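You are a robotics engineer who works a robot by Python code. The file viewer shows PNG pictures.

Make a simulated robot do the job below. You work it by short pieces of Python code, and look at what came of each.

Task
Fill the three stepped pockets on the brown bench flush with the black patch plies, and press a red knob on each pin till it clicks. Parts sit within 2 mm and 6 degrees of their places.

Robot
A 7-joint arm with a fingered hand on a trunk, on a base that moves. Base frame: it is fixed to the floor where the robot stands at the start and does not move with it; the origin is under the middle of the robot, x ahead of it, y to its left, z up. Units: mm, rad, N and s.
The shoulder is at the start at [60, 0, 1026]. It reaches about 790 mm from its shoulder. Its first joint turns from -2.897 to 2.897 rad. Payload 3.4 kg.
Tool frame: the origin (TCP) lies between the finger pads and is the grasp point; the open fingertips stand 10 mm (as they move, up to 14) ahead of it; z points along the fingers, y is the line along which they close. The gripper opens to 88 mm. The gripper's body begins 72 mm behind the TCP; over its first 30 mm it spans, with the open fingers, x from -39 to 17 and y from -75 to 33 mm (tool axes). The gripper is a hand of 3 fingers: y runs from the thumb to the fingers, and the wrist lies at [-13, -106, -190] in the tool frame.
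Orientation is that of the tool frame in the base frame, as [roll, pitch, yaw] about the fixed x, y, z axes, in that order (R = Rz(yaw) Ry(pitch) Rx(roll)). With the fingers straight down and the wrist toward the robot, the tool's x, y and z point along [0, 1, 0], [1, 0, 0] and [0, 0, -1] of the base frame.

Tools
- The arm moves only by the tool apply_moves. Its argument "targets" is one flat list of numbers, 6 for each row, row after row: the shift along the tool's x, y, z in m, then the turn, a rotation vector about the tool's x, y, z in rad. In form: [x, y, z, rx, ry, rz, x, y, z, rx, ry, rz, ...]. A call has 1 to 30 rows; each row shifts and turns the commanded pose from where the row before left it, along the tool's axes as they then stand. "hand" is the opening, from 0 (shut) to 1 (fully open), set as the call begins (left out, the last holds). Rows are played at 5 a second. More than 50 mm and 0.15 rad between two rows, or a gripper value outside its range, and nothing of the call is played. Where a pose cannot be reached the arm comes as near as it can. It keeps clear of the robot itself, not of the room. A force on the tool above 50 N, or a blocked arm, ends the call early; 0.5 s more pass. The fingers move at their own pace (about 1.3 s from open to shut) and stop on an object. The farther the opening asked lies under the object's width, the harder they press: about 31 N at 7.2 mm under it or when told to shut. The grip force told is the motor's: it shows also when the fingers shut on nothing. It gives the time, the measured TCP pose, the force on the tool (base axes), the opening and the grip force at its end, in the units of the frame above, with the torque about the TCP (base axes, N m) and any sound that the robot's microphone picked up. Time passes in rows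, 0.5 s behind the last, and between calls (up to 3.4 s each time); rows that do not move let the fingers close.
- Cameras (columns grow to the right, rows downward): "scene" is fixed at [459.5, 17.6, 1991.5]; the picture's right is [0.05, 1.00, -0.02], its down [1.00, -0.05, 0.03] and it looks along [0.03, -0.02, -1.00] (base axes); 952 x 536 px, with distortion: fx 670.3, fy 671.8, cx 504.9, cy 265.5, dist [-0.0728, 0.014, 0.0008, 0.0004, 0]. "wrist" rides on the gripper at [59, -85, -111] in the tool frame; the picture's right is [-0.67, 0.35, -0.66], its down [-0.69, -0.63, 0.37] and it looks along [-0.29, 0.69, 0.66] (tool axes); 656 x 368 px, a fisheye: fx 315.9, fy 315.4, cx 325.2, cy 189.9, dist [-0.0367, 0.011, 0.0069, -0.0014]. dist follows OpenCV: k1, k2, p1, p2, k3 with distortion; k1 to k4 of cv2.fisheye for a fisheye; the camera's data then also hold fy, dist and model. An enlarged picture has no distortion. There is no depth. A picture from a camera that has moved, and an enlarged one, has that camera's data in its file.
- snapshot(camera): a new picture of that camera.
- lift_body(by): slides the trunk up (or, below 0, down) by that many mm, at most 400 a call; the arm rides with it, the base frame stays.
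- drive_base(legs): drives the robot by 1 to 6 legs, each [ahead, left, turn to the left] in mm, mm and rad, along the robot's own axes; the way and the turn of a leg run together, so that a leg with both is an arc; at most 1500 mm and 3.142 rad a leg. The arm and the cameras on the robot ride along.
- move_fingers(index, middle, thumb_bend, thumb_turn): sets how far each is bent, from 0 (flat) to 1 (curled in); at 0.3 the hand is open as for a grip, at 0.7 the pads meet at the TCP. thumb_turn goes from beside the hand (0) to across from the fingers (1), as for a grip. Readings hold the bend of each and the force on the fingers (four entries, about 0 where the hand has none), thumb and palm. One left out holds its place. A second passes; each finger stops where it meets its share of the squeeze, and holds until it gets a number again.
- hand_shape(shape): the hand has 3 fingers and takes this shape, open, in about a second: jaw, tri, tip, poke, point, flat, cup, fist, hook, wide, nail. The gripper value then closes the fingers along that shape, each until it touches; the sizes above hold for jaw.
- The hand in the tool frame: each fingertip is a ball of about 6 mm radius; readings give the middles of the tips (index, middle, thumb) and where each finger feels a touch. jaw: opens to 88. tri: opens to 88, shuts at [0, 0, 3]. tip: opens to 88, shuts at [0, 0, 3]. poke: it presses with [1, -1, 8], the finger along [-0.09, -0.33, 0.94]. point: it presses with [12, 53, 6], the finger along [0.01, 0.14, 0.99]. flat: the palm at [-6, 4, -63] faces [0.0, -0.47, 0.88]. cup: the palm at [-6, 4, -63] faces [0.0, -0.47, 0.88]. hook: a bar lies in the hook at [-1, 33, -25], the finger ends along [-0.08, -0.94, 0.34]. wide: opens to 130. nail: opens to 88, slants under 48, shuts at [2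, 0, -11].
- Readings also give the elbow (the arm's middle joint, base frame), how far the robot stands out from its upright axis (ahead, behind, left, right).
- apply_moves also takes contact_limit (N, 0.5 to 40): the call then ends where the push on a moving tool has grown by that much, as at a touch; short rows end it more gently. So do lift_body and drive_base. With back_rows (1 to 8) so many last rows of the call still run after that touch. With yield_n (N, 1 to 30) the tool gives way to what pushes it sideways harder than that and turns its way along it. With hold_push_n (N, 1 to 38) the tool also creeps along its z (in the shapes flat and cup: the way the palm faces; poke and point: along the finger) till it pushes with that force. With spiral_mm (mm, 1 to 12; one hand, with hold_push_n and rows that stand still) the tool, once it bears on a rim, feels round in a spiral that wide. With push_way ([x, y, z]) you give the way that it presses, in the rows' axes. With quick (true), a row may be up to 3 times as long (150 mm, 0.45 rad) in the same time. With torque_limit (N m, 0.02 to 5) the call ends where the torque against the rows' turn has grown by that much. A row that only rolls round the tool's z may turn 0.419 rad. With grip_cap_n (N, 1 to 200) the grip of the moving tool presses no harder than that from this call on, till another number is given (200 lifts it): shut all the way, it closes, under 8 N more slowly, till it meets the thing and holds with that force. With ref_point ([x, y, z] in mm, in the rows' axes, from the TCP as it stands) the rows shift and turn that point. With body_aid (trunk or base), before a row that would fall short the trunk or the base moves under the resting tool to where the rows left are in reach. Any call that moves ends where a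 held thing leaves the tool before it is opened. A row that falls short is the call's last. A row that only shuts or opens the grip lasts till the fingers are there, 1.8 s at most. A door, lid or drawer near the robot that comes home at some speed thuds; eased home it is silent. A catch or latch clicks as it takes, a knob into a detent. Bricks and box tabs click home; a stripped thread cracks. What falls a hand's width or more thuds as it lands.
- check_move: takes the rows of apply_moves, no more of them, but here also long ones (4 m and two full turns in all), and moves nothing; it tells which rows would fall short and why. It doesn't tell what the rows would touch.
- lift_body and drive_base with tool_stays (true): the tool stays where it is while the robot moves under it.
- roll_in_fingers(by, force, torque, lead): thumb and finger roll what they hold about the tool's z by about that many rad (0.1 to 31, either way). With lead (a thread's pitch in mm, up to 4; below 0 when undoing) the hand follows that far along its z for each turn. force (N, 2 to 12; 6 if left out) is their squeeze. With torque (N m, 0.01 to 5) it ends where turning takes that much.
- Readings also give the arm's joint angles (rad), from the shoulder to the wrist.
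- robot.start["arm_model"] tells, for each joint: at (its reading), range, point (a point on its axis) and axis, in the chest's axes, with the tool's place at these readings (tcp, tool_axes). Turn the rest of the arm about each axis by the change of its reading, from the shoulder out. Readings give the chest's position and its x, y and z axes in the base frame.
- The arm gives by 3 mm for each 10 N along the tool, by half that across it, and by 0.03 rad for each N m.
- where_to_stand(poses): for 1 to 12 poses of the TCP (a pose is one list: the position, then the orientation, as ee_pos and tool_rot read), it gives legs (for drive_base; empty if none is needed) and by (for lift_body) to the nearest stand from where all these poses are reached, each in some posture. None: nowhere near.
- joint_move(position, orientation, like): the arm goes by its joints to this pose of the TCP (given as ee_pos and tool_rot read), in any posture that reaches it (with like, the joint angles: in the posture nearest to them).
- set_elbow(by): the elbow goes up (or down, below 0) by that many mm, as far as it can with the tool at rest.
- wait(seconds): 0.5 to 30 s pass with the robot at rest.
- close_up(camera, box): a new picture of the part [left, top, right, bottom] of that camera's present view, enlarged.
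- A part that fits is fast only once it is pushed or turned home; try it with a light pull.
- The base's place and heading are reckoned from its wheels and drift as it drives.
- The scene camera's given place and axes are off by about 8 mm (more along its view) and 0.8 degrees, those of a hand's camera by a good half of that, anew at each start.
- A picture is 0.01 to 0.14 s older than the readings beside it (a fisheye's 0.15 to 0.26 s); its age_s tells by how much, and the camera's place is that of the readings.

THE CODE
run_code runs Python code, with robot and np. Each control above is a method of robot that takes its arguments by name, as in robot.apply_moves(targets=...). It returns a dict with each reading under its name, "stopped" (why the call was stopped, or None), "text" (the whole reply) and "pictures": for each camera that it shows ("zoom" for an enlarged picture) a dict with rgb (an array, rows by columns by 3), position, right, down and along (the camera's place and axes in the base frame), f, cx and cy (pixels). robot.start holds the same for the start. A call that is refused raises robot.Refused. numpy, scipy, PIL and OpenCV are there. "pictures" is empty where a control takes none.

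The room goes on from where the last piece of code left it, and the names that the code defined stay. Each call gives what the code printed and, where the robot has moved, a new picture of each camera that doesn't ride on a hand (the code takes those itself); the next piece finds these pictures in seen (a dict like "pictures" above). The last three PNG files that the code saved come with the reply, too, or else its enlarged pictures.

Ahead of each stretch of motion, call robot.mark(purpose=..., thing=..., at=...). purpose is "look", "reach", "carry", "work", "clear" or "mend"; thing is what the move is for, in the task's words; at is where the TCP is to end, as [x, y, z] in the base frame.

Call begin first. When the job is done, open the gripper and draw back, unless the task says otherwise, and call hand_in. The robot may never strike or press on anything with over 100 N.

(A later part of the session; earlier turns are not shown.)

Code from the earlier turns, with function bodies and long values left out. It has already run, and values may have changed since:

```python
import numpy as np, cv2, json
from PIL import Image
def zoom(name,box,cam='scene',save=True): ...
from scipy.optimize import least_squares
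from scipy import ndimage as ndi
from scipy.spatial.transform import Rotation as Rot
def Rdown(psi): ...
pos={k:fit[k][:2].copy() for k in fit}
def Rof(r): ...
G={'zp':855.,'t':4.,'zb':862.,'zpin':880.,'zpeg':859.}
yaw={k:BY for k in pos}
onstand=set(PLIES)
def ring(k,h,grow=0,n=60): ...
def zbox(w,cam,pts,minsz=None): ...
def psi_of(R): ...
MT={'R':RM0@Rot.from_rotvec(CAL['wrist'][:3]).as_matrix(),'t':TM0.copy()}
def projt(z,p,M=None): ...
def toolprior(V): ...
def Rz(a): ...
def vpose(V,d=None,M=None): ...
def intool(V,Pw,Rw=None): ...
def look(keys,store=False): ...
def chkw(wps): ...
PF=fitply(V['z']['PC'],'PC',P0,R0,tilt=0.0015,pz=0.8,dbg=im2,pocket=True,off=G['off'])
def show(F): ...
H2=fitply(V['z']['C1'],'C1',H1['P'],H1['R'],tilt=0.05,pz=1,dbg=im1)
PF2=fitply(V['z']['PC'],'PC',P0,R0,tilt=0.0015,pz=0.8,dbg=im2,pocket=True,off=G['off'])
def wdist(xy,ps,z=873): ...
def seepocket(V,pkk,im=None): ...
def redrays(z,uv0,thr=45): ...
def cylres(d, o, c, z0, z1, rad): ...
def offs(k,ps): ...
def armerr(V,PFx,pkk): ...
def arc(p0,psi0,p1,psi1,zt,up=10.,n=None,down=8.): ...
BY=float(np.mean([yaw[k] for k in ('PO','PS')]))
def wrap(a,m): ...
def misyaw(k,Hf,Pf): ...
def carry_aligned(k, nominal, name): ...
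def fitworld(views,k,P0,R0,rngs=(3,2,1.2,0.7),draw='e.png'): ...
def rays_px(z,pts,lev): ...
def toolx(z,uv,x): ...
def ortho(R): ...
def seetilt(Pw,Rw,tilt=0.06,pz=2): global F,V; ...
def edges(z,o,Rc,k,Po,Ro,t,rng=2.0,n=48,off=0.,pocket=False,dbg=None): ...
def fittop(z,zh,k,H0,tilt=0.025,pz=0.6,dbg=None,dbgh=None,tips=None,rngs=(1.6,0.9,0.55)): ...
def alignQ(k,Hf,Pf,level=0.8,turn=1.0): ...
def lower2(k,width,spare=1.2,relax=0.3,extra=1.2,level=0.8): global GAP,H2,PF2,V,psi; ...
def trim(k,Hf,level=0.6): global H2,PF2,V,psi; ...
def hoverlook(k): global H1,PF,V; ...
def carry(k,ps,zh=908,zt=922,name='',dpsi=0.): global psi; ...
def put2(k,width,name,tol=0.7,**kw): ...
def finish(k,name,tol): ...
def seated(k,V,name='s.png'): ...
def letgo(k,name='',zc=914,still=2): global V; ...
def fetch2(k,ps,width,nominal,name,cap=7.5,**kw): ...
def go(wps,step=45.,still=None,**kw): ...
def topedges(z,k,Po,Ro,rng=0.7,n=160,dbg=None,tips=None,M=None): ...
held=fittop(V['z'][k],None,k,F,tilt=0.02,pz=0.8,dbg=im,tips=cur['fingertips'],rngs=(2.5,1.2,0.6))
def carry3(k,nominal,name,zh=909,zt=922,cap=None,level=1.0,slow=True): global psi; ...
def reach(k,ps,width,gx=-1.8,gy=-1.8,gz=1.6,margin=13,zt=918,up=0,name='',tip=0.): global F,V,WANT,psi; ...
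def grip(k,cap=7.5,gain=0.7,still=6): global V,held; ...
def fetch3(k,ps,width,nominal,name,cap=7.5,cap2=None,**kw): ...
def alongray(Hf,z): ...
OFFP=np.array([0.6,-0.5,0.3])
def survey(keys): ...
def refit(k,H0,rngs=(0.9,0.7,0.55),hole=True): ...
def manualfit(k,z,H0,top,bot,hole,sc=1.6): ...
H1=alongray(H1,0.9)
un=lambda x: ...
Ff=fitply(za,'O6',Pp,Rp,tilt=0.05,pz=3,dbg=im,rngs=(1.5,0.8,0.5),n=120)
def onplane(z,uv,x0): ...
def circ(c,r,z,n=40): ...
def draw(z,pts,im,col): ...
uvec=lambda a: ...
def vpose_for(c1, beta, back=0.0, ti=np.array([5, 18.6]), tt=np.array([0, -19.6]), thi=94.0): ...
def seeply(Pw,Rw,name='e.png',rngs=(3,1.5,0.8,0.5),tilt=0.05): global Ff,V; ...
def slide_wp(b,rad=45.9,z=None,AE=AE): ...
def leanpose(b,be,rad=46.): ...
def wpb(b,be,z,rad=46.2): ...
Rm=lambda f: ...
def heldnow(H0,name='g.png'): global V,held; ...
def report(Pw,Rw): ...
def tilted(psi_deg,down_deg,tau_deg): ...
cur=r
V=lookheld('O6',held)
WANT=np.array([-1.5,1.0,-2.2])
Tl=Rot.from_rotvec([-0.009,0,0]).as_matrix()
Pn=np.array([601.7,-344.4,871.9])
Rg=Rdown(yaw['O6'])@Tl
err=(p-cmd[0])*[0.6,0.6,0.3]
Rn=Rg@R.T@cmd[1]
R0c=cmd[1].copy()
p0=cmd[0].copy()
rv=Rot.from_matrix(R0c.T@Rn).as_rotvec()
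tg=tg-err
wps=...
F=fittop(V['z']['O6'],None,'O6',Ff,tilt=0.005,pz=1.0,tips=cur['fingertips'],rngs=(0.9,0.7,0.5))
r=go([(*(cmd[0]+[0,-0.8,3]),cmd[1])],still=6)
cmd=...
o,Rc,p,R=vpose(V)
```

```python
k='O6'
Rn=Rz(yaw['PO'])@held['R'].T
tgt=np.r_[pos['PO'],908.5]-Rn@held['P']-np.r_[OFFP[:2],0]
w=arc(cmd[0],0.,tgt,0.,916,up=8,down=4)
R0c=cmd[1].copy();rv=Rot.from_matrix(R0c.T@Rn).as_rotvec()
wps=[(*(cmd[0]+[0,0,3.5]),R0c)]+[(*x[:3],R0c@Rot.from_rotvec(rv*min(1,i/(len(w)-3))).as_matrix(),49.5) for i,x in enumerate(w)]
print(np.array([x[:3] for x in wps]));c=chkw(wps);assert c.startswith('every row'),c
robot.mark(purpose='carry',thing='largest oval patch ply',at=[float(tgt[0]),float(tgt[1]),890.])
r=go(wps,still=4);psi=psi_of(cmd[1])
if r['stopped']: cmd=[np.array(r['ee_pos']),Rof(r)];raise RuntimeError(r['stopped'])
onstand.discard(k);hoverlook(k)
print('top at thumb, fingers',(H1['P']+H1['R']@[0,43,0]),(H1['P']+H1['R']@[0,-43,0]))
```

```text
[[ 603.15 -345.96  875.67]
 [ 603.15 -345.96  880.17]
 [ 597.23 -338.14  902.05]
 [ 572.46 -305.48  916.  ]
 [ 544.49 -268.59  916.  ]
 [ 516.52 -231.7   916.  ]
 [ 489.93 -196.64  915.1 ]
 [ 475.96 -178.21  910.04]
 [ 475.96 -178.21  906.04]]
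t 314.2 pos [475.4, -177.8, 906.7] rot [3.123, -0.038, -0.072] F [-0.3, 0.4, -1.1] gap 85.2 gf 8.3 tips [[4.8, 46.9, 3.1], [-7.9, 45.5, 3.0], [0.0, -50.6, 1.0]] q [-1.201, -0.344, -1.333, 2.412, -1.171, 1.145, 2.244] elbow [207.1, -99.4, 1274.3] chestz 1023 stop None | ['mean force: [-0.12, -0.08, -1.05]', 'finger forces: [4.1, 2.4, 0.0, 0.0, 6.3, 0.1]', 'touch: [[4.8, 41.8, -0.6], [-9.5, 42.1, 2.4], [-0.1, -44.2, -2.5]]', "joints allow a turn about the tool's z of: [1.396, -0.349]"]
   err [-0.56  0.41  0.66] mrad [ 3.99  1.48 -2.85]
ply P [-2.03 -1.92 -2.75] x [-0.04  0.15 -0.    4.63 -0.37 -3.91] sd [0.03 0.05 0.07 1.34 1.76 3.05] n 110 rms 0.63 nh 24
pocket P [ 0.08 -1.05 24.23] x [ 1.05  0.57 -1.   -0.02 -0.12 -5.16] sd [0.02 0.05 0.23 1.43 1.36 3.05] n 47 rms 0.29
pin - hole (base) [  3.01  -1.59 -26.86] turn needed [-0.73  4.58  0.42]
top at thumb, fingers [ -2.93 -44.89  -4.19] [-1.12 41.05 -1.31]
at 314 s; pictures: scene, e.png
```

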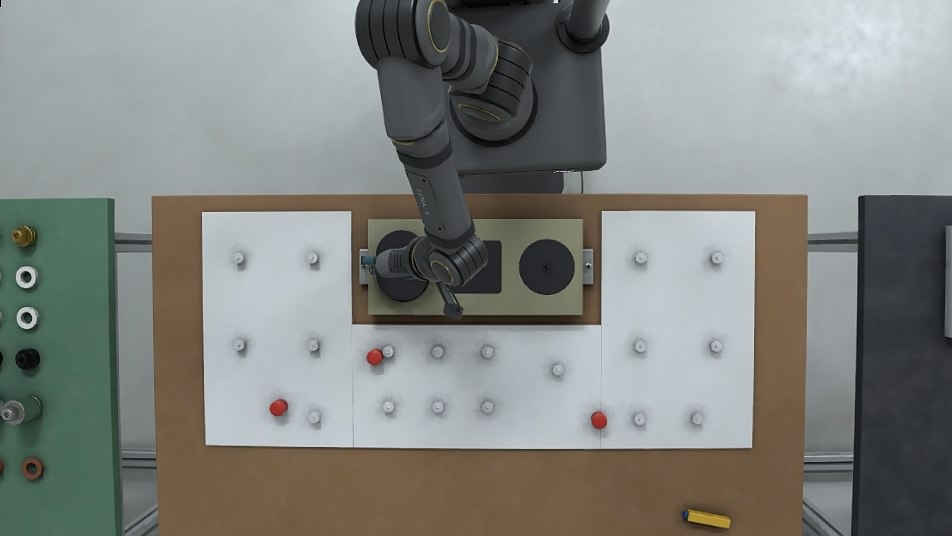

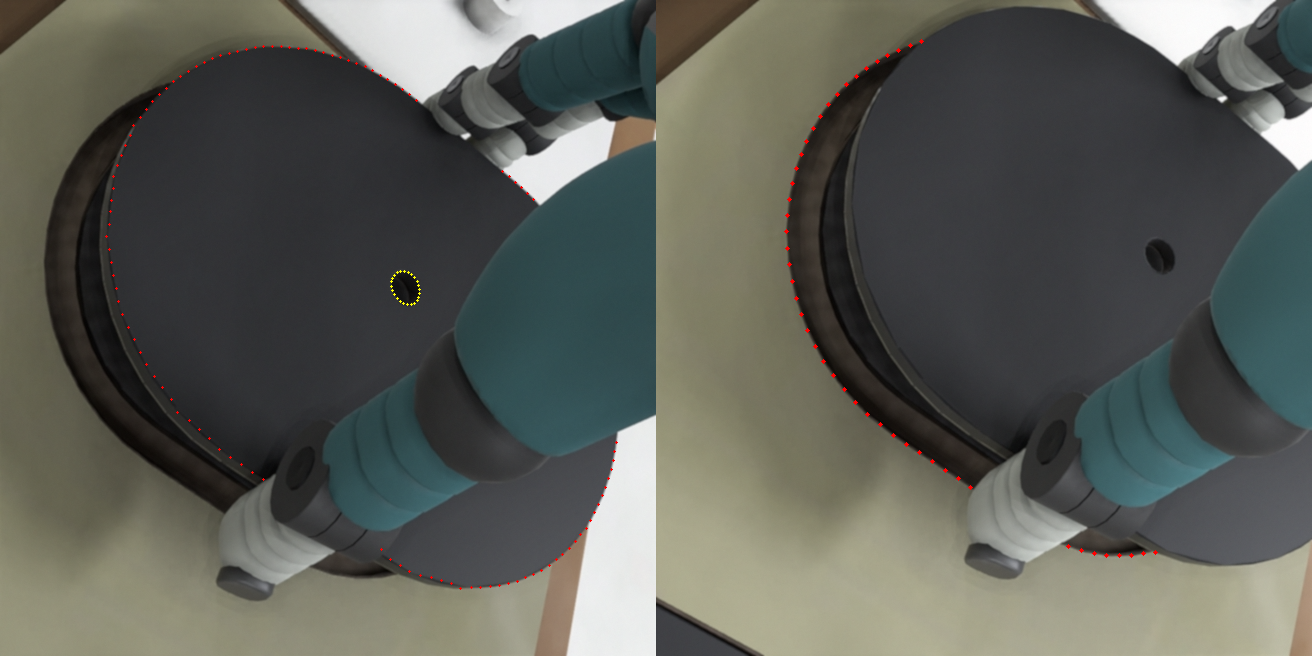

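```python
print(np.degrees(Rot.from_matrix(H1['R']@np.diag([1,-1,-1.])).as_rotvec()))
PF=dict(PF);PF['P']=PF['P']-np.array([0.3,0,0])
r=lower2('O6',86,level=0.6,spare=1.0,extra=4.0)
if r['stopped']: cmd=[np.array(r['ee_pos']),Rof(r)]
print(PF2['P']-H1['P'])
```

```text
[ 1.85 -6.72 -1.32]
turn by (deg, tool axes) [-0.73  4.58  0.42]
gap 97.8 tcp over block 9.9
t 315.8 pos [476.9, -178.8, 892.6] rot [3.114, -0.087, -0.073] F [0.0, 0.4, -0.2] gap 85.2 gf 8.1 tips [[4.8, 46.9, 3.1], [-7.9, 45.5, 3.0], [0.0, -50.6, 1.0]] q [-1.241, -0.284, -1.398, 2.449, -1.21, 1.042, 2.33] elbow [213.7, -83.6, 1273.9] chestz 1023 stop None | ['mean force: [0.21, 0.08, -0.74]', 'finger forces: [4.0, 2.5, 0.0, 0.0, 6.3, 0.1]', 'touch: [[4.7, 42.0, 0.5], [-9.7, 42.1, 2.1], [0.1, -43.7, -3.3]]', "joints allow a turn about the tool's z of: [1.396, -0.175]"]
   err [-1.16  0.62  0.81] mrad [2.18 0.75 2.35]
pocket P [-3.45 -2.18  9.86] x [ 0.42  0.28 -1.18  0.24  0.42 -3.15] sd [0.05 0.06 0.22 1.49 1.43 2.15] n 36 rms 0.37
ply P [-2.03 -1.93 -2.73] x [-0.01 -0.01  0.02  1.18  4.01 -1.36] sd [0.03 0.05 0.08 1.37 1.98 3.19] n 111 rms 0.48 left (deg) [-0.28  1.97  0.2 ]
arm err O6 [-2.01  0.89 -0.55] [-0.94  0.56 -0.36]
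[-1.42 -0.26 12.61]
at 316 s; pictures: scene, d.png
```

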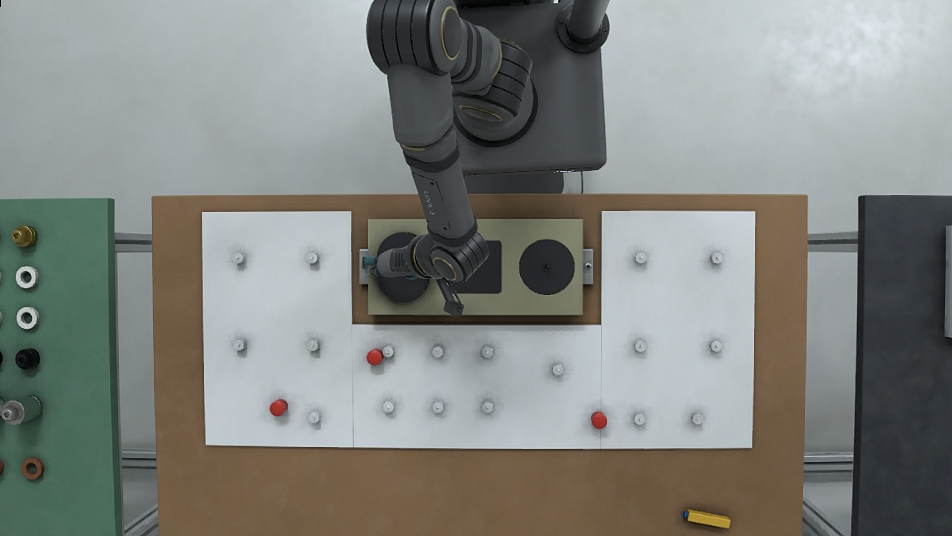

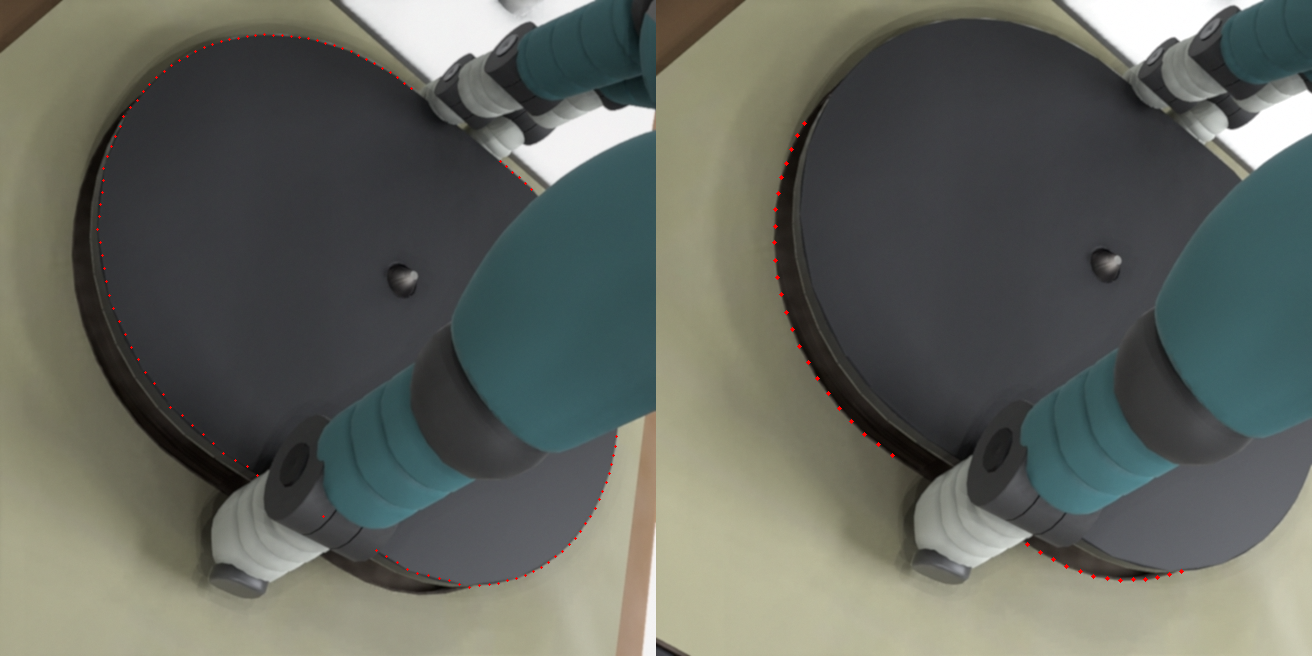

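```python
print(np.degrees(misyaw('O6',H2,PF2)))
letgo('O6','largest oval patch ply',zc=916)
```

```text
-0.23404534920074507
t 317.8 pos [476.9, -178.8, 892.8] rot [3.114, -0.087, -0.073] F [-0.1, 0.1, 0.3] gap 95.1 gf 0.1 tips [[5.0, 51.6, 1.7], [-9.1, 55.1, 1.0], [-0.3, -54.7, -1.0]] q [-1.239, -0.286, -1.398, 2.449, -1.21, 1.042, 2.33] elbow [213.7, -83.6, 1273.9] chestz 1023 stop None | ['mean force: [0.03, 0.04, -0.11]', 'finger forces: [0.0, 0.0, 0.1, 0.0, 0.0, 0.1]', "joints allow a turn about the tool's z of: [1.396, -0.175]"]
   err [-1.16  0.62  1.01] mrad [2.18 0.75 2.35]
t 319.1 pos [476.8, -178.0, 916.0] rot [3.139, -0.006, -0.073] F [0.5, 0.2, 0.5] gap 95.1 gf 0.1 tips [[4.9, 51.6, 0.7], [-9.1, 55.1, 1.0], [-0.3, -54.7, -1.0]] q [-1.216, -0.351, -1.346, 2.361, -1.124, 1.182, 2.169] elbow [207.3, -103.4, 1273.2] chestz 1023 stop None | ['mean force: [-0.28, 0.11, 0.3]', 'finger forces: [0.0, 0.0, 0.0, 0.0, 0.0, 0.0]', "joints allow a turn about the tool's z of: [1.396, -0.698]"]
   err [-1.26  1.42  0.  ] mrad [-3.03 -5.79  2.15]
rim P [-2.59 -1.62 33.98] x [ 0.01  0.04 -0.46 -1.61  3.09 -1.43] sd [0.03 0.09 0.21 2.52 1.89 3.25] n 77 rms 0.31
ply against its place, if flush: shift [ 0.08 -0.35  0.01] turn 2.15 n 107 rms 0.50
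at 319 s; pictures: scene, s.png
```

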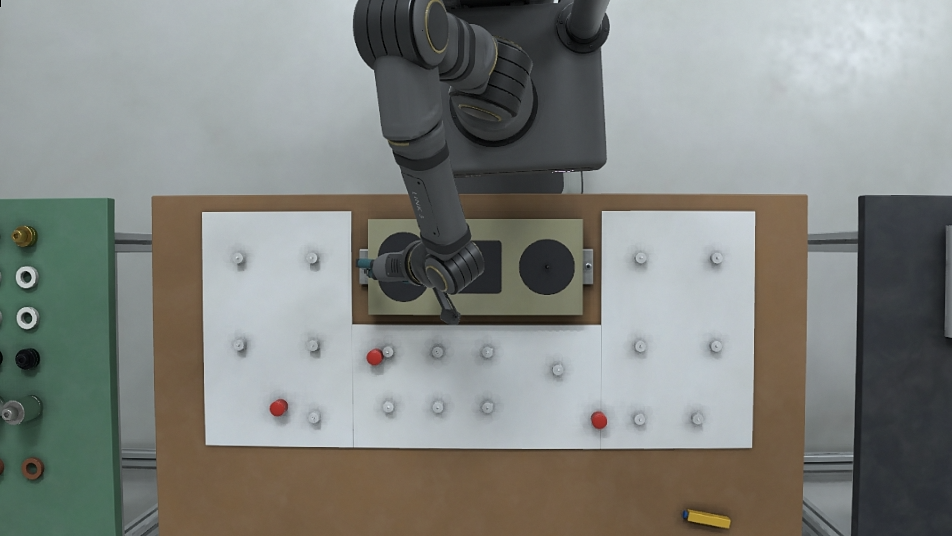

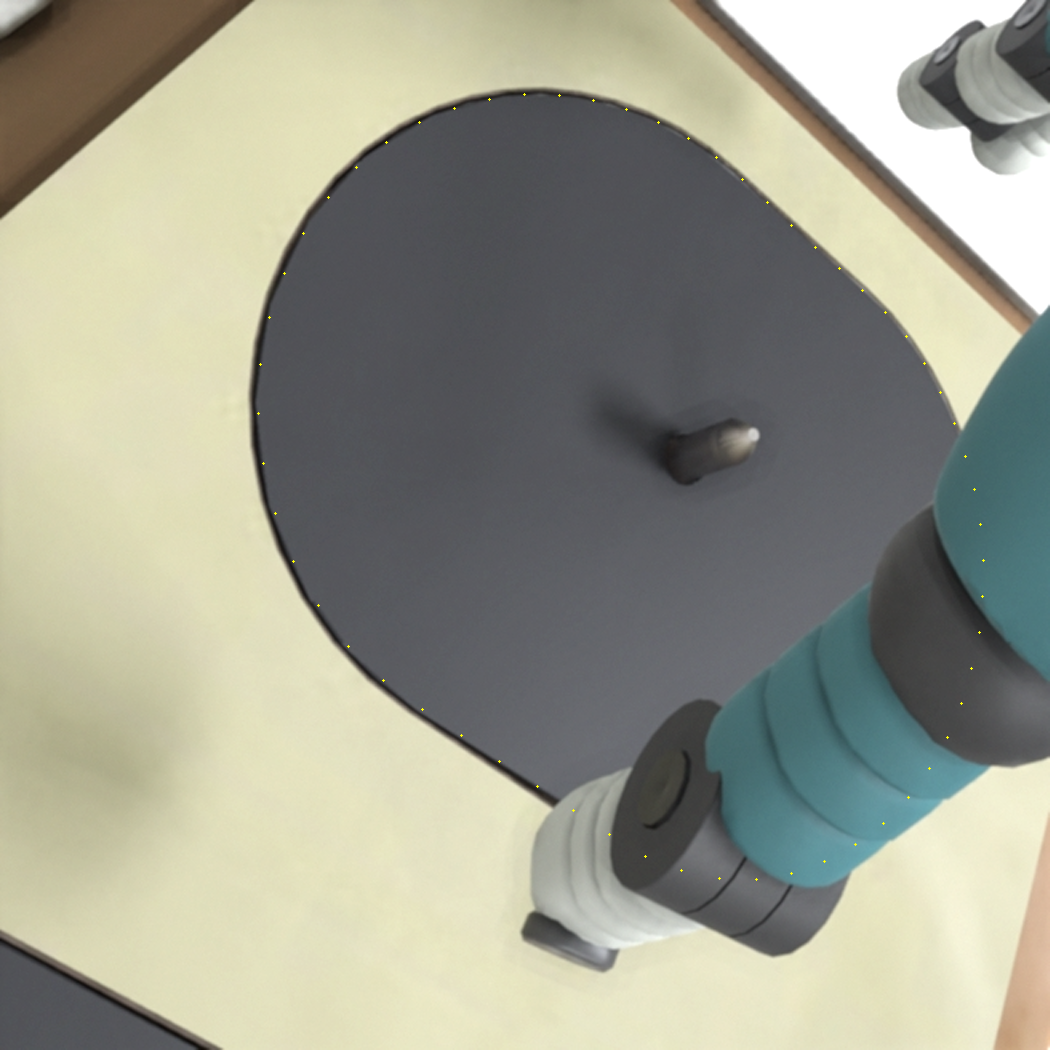

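```python
survey(['K1','K2','K3'])
V=look([],False);o,Rc,p,R=vpose(V)
tl=[]
for kk in ('K1','K2'):
    b=zbox(V['full'],'wrist',np.r_[pos[kk],864][None],minsz=60);print(kk,b)
    if b is None: continue
    z=robot.close_up(camera='wrist',box=b)['pictures']['zoom'];c=pos[kk];im=z['rgb'].copy()
    d=redrays(z,projt(z,(np.r_[c,864]-p)@R)[0])@Rc.T
    s=least_squares(lambda x:cylres(d,o,x,G['k0'],G['k1'],G['kr']),c,loss='soft_l1',f_scale=0.2);print(kk,s.x,s.x-c,np.std(s.fun))
    for zz in (854,873.65): draw(z,circ(s.x,12.6,zz),im,(0,0,255))
    tl.append(im)
Image.fromarray(np.hstack(tl)).save('t.png')
b=zbox(V['full'],'wrist',np.r_[pos['PO'],889][None],minsz=56);z=robot.close_up(camera='wrist',box=b)['pictures']['zoom'];im=np.clip(z['rgb']*1.6,0,255).astype(np.uint8)
for zz in (881.25,885,889,893,897.5): draw(z,circ(pos['PO'],3,zz,16),im,(255,255,0))
Image.fromarray(im).save('b.png')
for kk,ps in (('K1',0.7),('K2',-0.8),('K3',0.7),('PO',BY),('PS',-0.5),('PC',0.6)): print(kk,wdist(pos[kk],ps,870 if kk[0]=='K' else 896))
```

```text
K1 [-0.08 -0.08] rms 0.67
K2 [0.01 0.02] rms 0.80
K3 [-0.05  0.02] rms 0.71
K1 None
K2 [109, 36, 169, 96]
K2 [ 626.24 -237.76] [ 0.22 -0.12] 2.6482961738270023
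K1 535.1797595390368
K2 508.95586696948186
K3 521.6222993976833
PO 274.76104428692616
PS 325.1028595489494
PC 268.8283863651808
at 319 s; pictures: t.png, b.png
```

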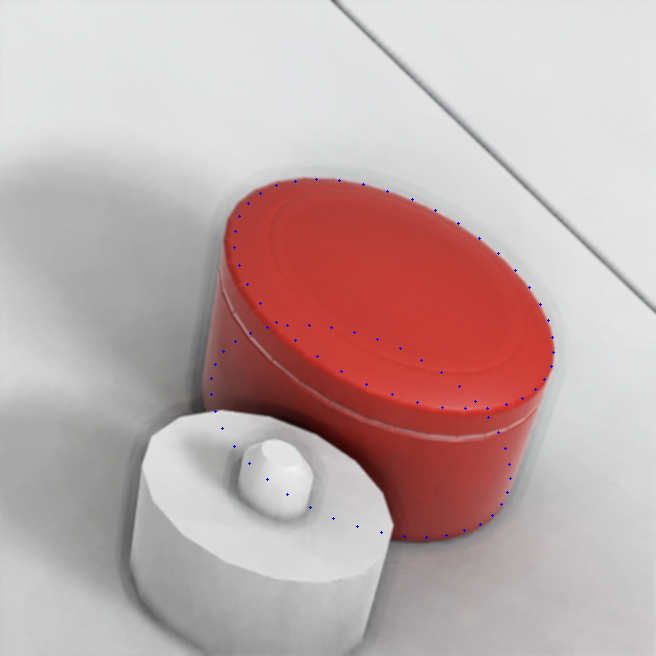

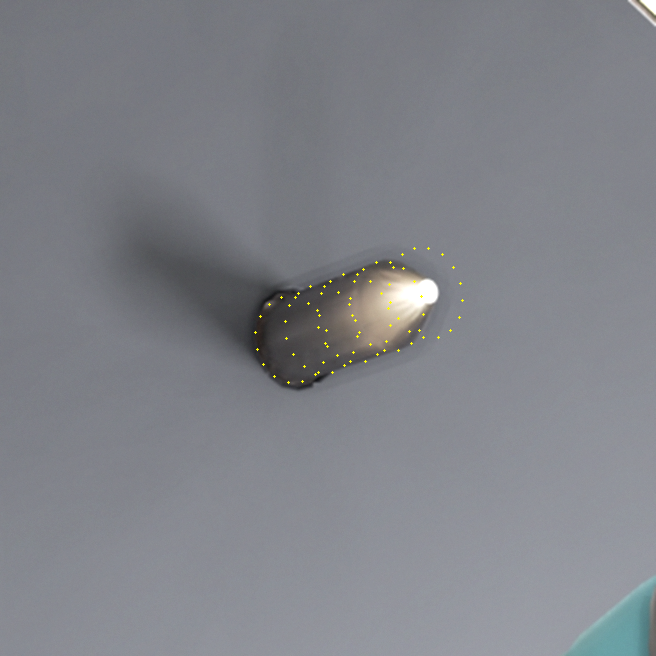

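```python
KR,KH=13.,20.;KW=np.array([-2.0,0.0,-4.5]);DN=np.diag([1.,-1,-1])
def knobzoom(P):
    global V
    s=robot.snapshot(camera='wrist');w=s['pictures']['wrist']
    V={'full':w,'read':cur,'z':{},'d':np.zeros(6)};V['prior']=toolprior(V)[:2];p,R=vpose(V)[2:]
    q=np.vstack([circ(P,20,P[2]-3),circ(P,20,P[2]+24)])
    V['z']['K']=robot.close_up(camera='wrist',box=zbox(w,'wrist',q@R.T+p))['pictures']['zoom'];return V['z']['K']
def knobedge(z,uv0,thr=30):
    rgb=z['rgb'].astype(float);m=(rgb[...,0]-np.maximum(rgb[...,1],rgb[...,2]))
    ratio=m/(rgb[...,0]+8);mk=ndi.binary_opening((ratio>0.3)&(m>14),iterations=2)
    lab,n=ndi.label(mk);cs=np.array(ndi.center_of_mass(mk,lab,range(1,n+1)))[:,::-1];sz=ndi.sum(mk,lab,range(1,n+1))
    i=np.argmin(np.linalg.norm(cs-uv0,axis=1)+1e4*(sz<2000))+1;mm=ndi.binary_fill_holes(lab==i)
    inner=ndi.binary_erosion(mm,iterations=3);loc=ndi.gaussian_filter(m*inner,5)/np.maximum(ndi.gaussian_filter(inner*1.,5),1e-6)
    f=np.where(ndi.binary_dilation(mm,iterations=4),m/np.maximum(loc,10),0);f[inner]=1
    big=cv2.resize(f,None,fx=3,fy=3,interpolation=cv2.INTER_LINEAR)
    c=max(cv2.findContours(ndi.binary_fill_holes(big>0.5).astype(np.uint8),cv2.RETR_EXTERNAL,cv2.CHAIN_APPROX_NONE)[0],key=len)[:,0,:].astype(float)
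    c=((c+0.5)/3-0.5);c=c[::max(1,len(c)//140)];return c[(c.min(1)>2)&(c.max(1)<m.shape[0]-3)]
def fitknob(z,K0,tilt=0.004,pz=0.8,name='e.png',pr=0.05):
    c=knobedge(z,projt(z,K0['P']-K0['R'][:,2]*6)[0]);d=rays_px(z,c,0)[:,:3]@MT['R'].T
    un=lambda x:(K0['P']+x[:3],K0['R']@Rot.from_rotvec([x[3]/1000,x[4]/1000,0]).as_matrix())
    def res(x):
        P,Rk=un(x);return cylres(d@Rk,Rk.T@(MT['t']-P),np.zeros(2),-KH,0,KR+x[5])
    x=np.zeros(6);keep=np.ones(len(d),bool)
    for sc in (1.5,0.8,0.4,0.2,0.15,0.15):
        def f(x):
            e=res(x)[keep]/sc;return np.r_[np.sign(e)*np.sqrt(np.log1p(e*e))*np.where(e>0,1.3,1),x[:2]/5,x[2]/pz,x[3:5]/(1000*tilt),x[5]/pr]
        s=least_squares(f,x);x=s.x;keep=res(x)>-2*sc
    P,Rk=un(x);im=np.clip(z['rgb']*1.15,0,255).astype(np.uint8)
    for (u,v),k_ in zip(c,keep): cv2.circle(im,(int(round(u)),int(round(v))),1,(0,255,0) if k_ else (255,0,255),-1)
    for h in (0,-KH):
        for u,v in projt(z,circ([0,0],KR+x[5],h,60)@Rk.T+P): cv2.circle(im,(int(round(u)),int(round(v))),0,(0,0,255),-1)
    Image.fromarray(cv2.resize(im,None,fx=1.4,fy=1.4,interpolation=cv2.INTER_CUBIC)).save(name)
    K=dict(P=P,R=Rk,M=P-KH*Rk[:,2],n=int(keep.sum()),x=x)
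    print('knob top',P,'mouth',K['M'],'x',x,'sd',np.sqrt(np.diag(np.linalg.inv(s.jac.T@s.jac))),'n',K['n'],'of',len(d),'rms %.2f'%np.std(res(x)[keep]));return K
def reachknob(k,ps,name,zt=920,up=0,gap=40):
    global psi,KF
    tgt=np.r_[pos[k],874]-Rdown(ps)@KW-(offs(k,ps)*[1,1,0.5]+[-0.4,0,0.3])
    w=arc(cmd[0],psi,tgt+[0,0,16],ps,zt,up=up,down=8)
    wps=[(*x[:3],x[3],49.5) for x in w]+[(*tgt,ps,8)]
    c=chkw(wps);assert c.startswith('every row'),c
    robot.mark(purpose='reach',thing=name,at=[float(x) for x in tgt])
    r=go(wps,hand=gap/130,still=4);psi=ps
    if r['stopped']: raise RuntimeError(r['stopped'])
    z=knobzoom(KW);P0,R0=intool(V,np.r_[pos[k],874],np.eye(3));KF=fitknob(z,dict(P=P0,R=R0),pr=0.2);print('pose',P0,'to correct',KF['P']-KW)
reachknob('K1',0.7,'red knob',zt=916)
```

```text
t 322.2 pos [707.4, -410.4, 869.4] rot [-3.139, -0.003, 0.702] F [0.1, 0.2, 0.0] gap 39.9 gf 0.1 tips [[4.7, 25.7, 2.3], [-9.2, 26.1, 3.3], [0.3, -27.1, 3.5]] q [-2.011, -1.222, -2.058, 1.0, -1.456, 0.88, 0.796] elbow [337.2, -226.2, 1099.2] chestz 1023 stop None | ['mean force: [-0.06, -0.02, 0.14]', 'finger forces: [0.0, 0.1, 0.1, 0.0, 0.0, 0.0]', "joints allow a turn about the tool's z of: [0.698, -0.873]"]
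   err [ 0.3  -0.55 -0.41] mrad [ 3.92 -0.62  2.  ]
knob top [-2.91  1.14 -5.07] mouth [-2.94  1.19 14.93] x [-0.75  1.08  0.54  0.47 -1.11 -0.08] sd [0.22 0.29 0.4  3.73 2.53 0.06] n 132 of 143 rms 0.09
pose [-2.16  0.06 -5.61] to correct [-0.91  1.14 -0.57]
at 322 s; pictures: scene, e.png
```

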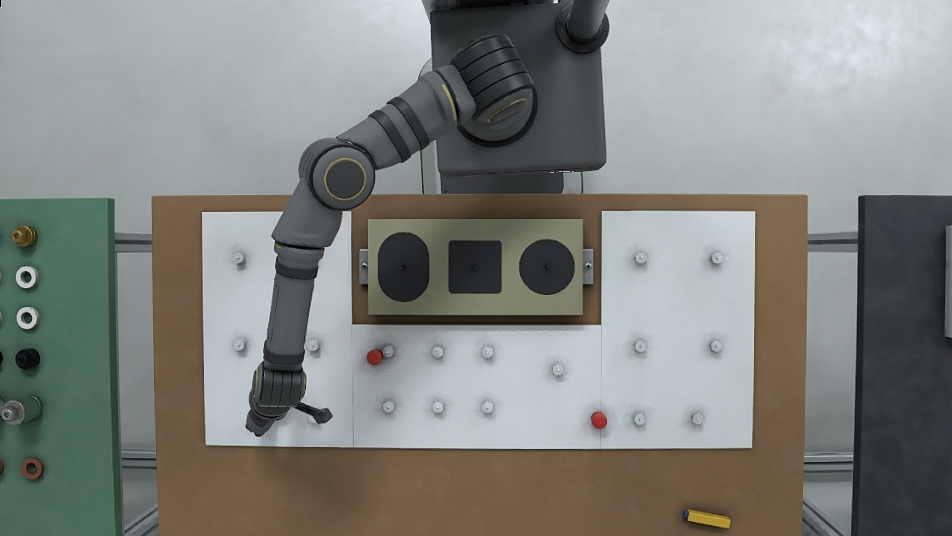

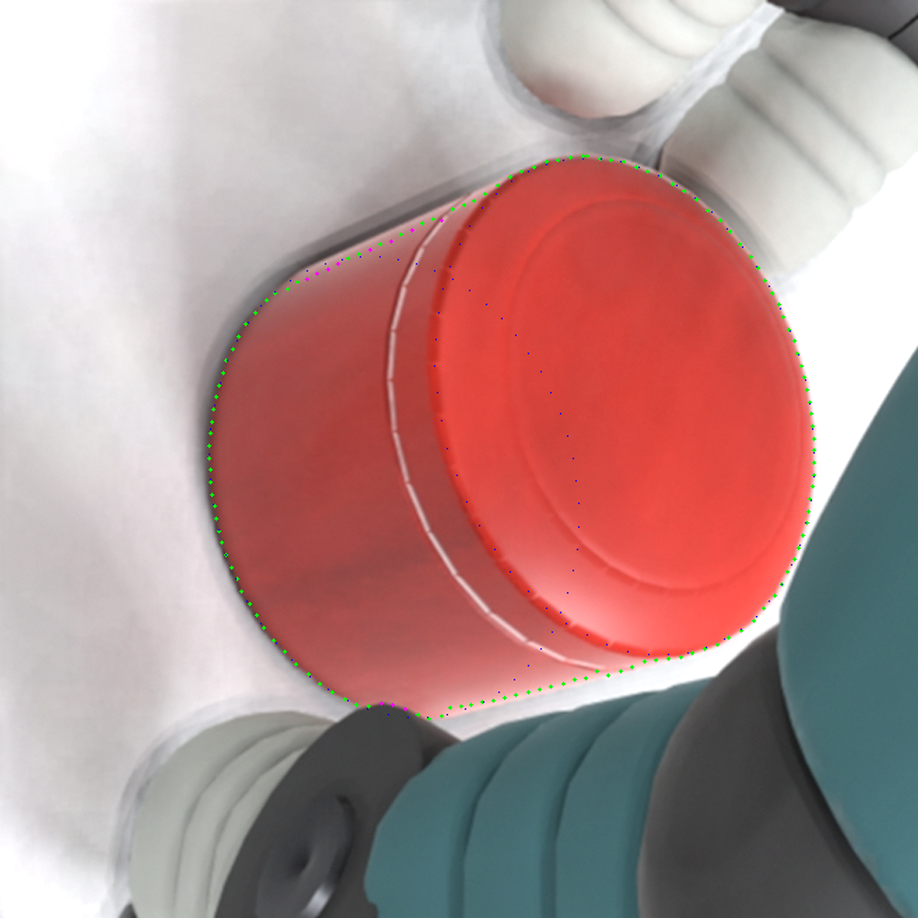

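```python
def gripknob():
    global KH0
    go([],still=6,hand=0.0,grip_cap_n=7.5)
    assert cur['gripper_force']>5 and 15<cur['finger_gap']<28
    KH0=fitknob(knobzoom(KW),KF,tilt=0.02,pz=0.6,name='g.png')
def pinlook(pk,K0,name='e.png'):
    global KH1,PF,PINV
    z=knobzoom(K0['P']);KH1=fitknob(z,K0,tilt=0.03,pz=0.5,name=name)
    p,R=vpose(V)[2:];b=zbox(V['full'],'wrist',ring(pk,G['zb'],grow=8))
    V['z'][pk]=robot.close_up(camera='wrist',box=b)['pictures']['zoom'];im=V['z'][pk]['rgb'].copy()
    PF=seepocket(V,pk,im);print('pocket',show(PF))
    up=PF['R'][:,2];tip=PF['P']+up*(G['zpin']-G['zb']);PINV=R@(tip-KH1['M'])
    print('pin tip - mouth (base)',PINV,'knob tilt (deg, base xy)',np.degrees(np.cross([0,0,1],R@KH1['R'][:,2]))[:2],'mouth over block %.1f'%((KH1['M']-PF['P'])@up),'arm err',armerr(V,PF,pk))
    for h in (0,G['zpin']-G['zb']):
        for u,v in projt(V['z'][pk],circ([0,0],3 if h==0 else 0.8,h,12)@PF['R'].T+PF['P']): cv2.circle(im,(int(round(u)),int(round(v))),0,(255,255,0),-1)
    Image.fromarray(cv2.resize(np.clip(im*1.2,0,255).astype(np.uint8),None,fx=1.5,fy=1.5,interpolation=cv2.INTER_CUBIC)).save('p.png')
def carryknob(pk,ps,name,zt=926,cap=24,over=4.5):
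    global psi
    tgt=np.r_[pos[pk],G['zpin']+over]-Rdown(ps)@KH0['M']-np.r_[OFFP[:2],0]*0.5
    w=arc(cmd[0],psi,tgt,ps,zt,up=14,down=4)
    wps=[(*x[:3],x[3],49.5) for x in w]
    c=chkw(wps);assert c.startswith('every row'),c
    robot.mark(purpose='carry',thing=name,at=[float(tgt[0]),float(tgt[1]),897.])
    r=go(wps,still=4,grip_cap_n=cap);psi=ps
    if r['stopped']: raise RuntimeError(r['stopped'])
    pinlook(pk,KH0)
gripknob()
assert np.abs(KH0['P']-KW).max()<3
carryknob('PO',BY+0.05,'red knob')
```

```text
t 324.2 pos [707.3, -410.4, 869.5] rot [-3.139, -0.002, 0.702] F [0.3, 0.4, 0.8] gap 18.2 gf 5.2 tips [[5.8, 14.3, 3.0], [-9.0, 14.2, 3.7], [0.3, -17.1, 2.2]] q [-2.011, -1.222, -2.058, 1.0, -1.456, 0.88, 0.796] elbow [337.2, -226.2, 1099.2] chestz 1023 stop None | ['mean force: [0.1, -0.06, 0.15]', 'finger forces: [2.8, 2.8, 0.0, 0.0, 5.8, 0.1]', 'touch: [[4.3, 10.9, 2.8], [-8.1, 12.1, 4.2], [-0.8, -13.1, 3.2]]', "joints allow a turn about the tool's z of: [0.698, -0.873]"]
   err [ 0.2  -0.55 -0.31] mrad [3.27 0.14 2.  ]
knob top [-2.54  0.42 -4.8 ] mouth [-2.6   0.17 15.2 ] x [ 0.38 -0.72  0.27 10.27 11.29 -0.03] sd [ 0.17  0.21  0.27 12.34  4.51  0.04] n 88 of 141 rms 0.10
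t 327.3 pos [478.2, -174.5, 916.4] rot [-3.14, -0.002, 0.002] F [-0.1, 0.0, 0.7] gap 16.3 gf 16.6 tips [[5.1, 14.5, 3.2], [-9.6, 15.2, 3.8], [-0.1, -15.1, 2.9]] q [-1.119, -0.335, -1.255, 2.389, -1.127, 1.126, 2.108] elbow [201.1, -94.5, 1274.1] chestz 1024 stop None | ['mean force: [0.07, 0.06, -0.24]', 'finger forces: [11.1, 8.6, 0.1, 0.0, 16.9, 0.0]', 'touch: [[3.6, 11.9, 2.4], [-8.0, 12.4, 4.7], [0.0, -12.1, 3.5]]', "joints allow a turn about the tool's z of: [1.571, -0.524]"]
   err [ 1.22  1.85 -0.8 ] mrad [ 1.59 -2.    3.45]
knob top [-3.4   0.56 -5.02] mouth [-3.03  1.04 14.97] x [ -0.87   0.14  -0.22 -13.56 -40.01   0.02] sd [ 0.18  0.21  0.25 14.22  3.92  0.04] n 89 of 142 rms 0.04
pocket P [-2.79  1.73 34.17] x [ 0.21  0.29 -0.72 -0.54  1.52 -0.58] sd [0.02 0.03 0.06 0.93 1.06 1.84] n 93 rms 0.29
pin tip - mouth (base) [ 0.32 -0.65 -2.95] knob tilt (deg, base xy) [-1.25 -1.21] mouth over block 19.2 arm err [ 0.4   1.25 -1.77]
at 327 s; pictures: scene, g.png, e.png, p.png
```

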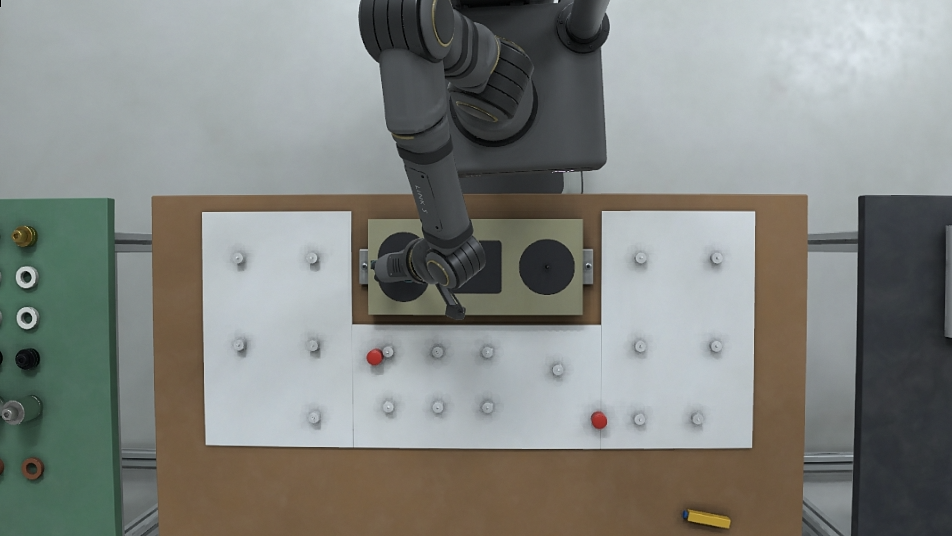

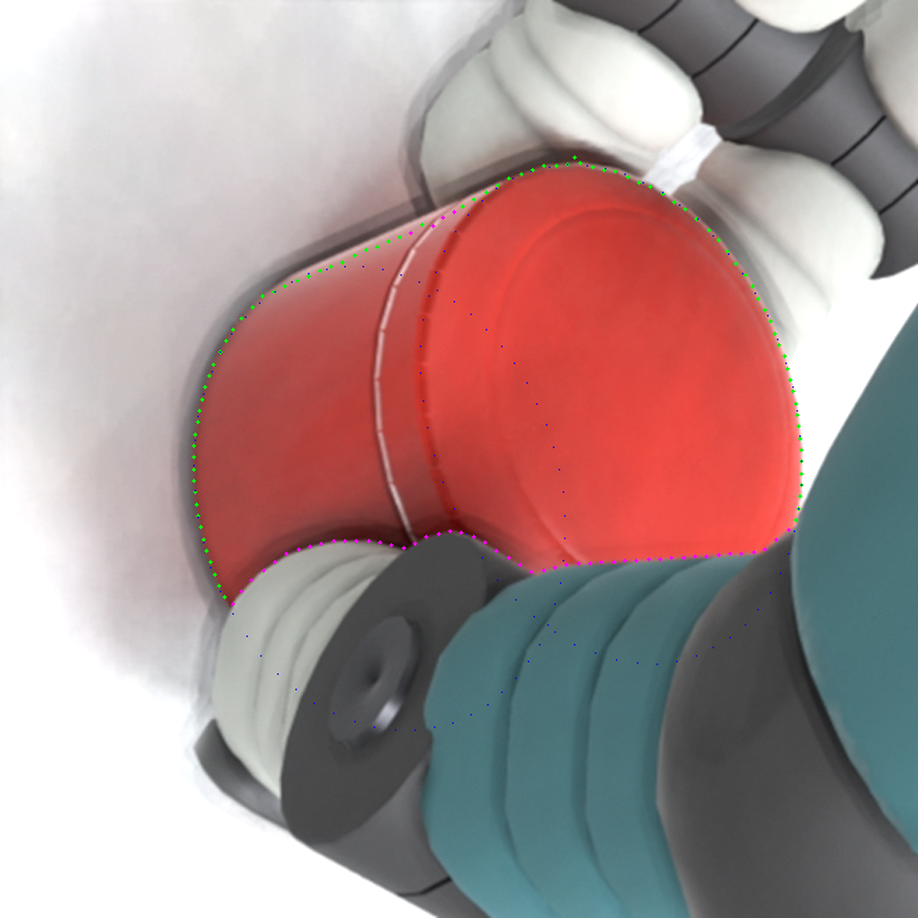

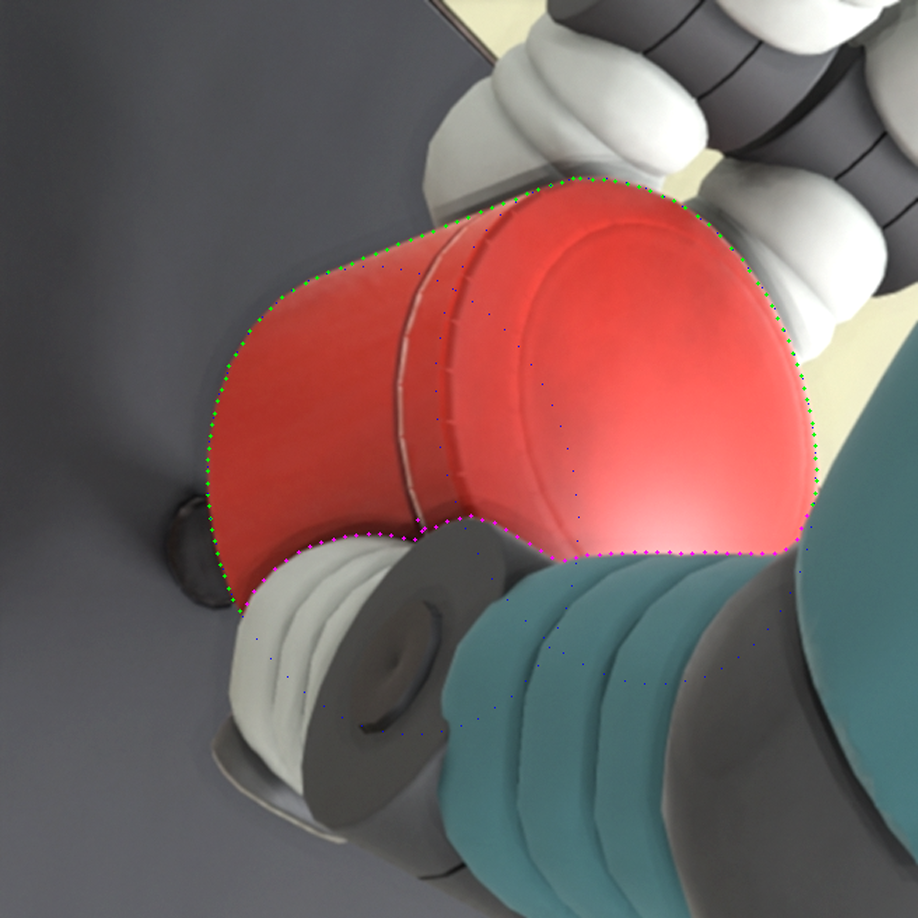

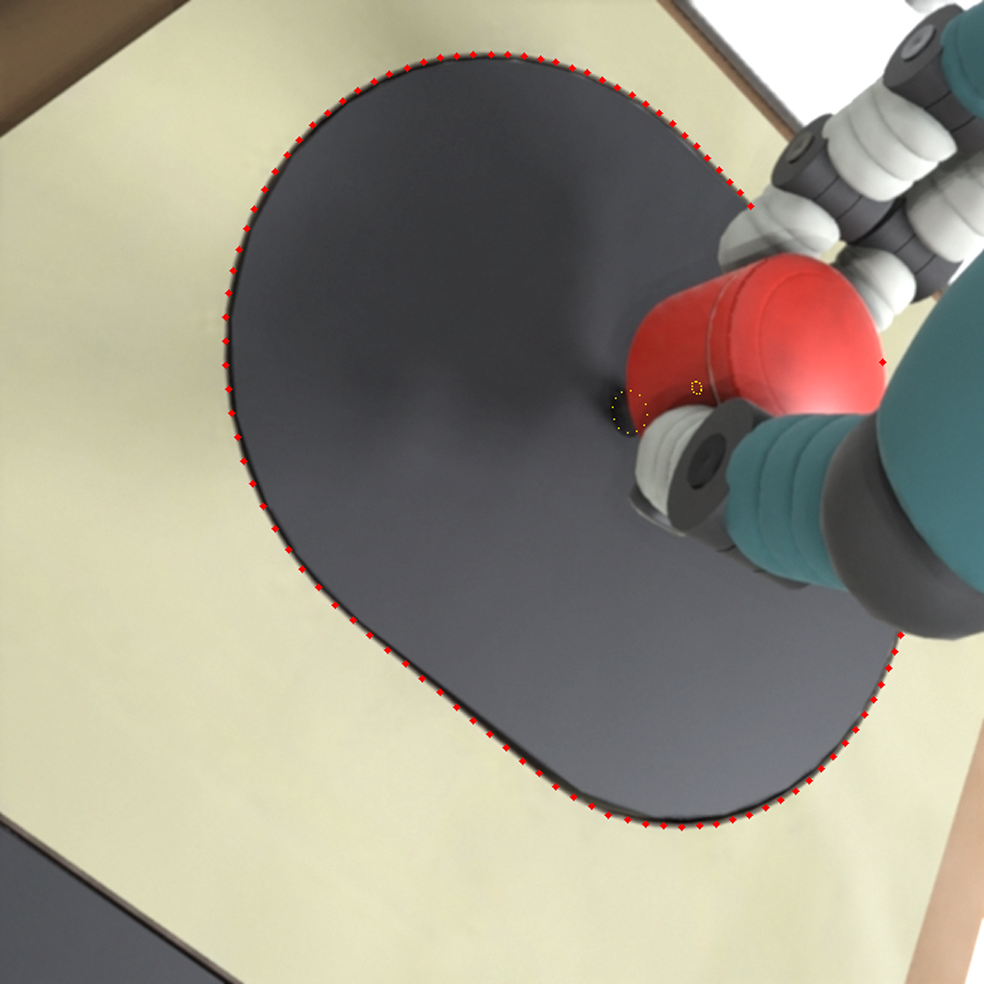

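```python
z=V['z']['PO'];im=z['rgb'].copy()
T=fittop(z,None,'O6',dict(P=PF['P'],R=PF['R']),tilt=0.03,pz=2,dbg=im,tips=cur['fingertips'],rngs=(1.0,0.7,0.5))
print(show(T),'shift',PF['R'].T@(T['P']-PF['P']),'rot deg',np.degrees(Rot.from_matrix(PF['R'].T@T['R']).as_rotvec()))
p,R=vpose(V)[2:];tl=[]
for q in ([-25,42,0],[-52,22,0],[10,43,0]):
    c=p+R@(PF['P']+PF['R']@q);zz=robot.close_up(camera='wrist',box=zbox(V['full'],'wrist',c[None],minsz=70))['pictures']['zoom'];tl.append(np.clip(zz['rgb']*1.5,0,255).astype(np.uint8))
Image.fromarray(np.hstack(tl)).save('t.png');Image.fromarray(im).save('e.png')
z=zoom('a',[365,222,445,312])
```

```text
P [-2.67  1.54 33.28] x [  0.13  -0.19  -0.89 -14.62  -7.46  18.63] sd [0.04 0.06 0.14 2.14 2.83 3.23] n 120 rms 0.45 shift [0.11 0.19 0.89] rot deg [-0.84 -0.43  1.07]
at 327 s; pictures: t.png, e.png, a.png
```

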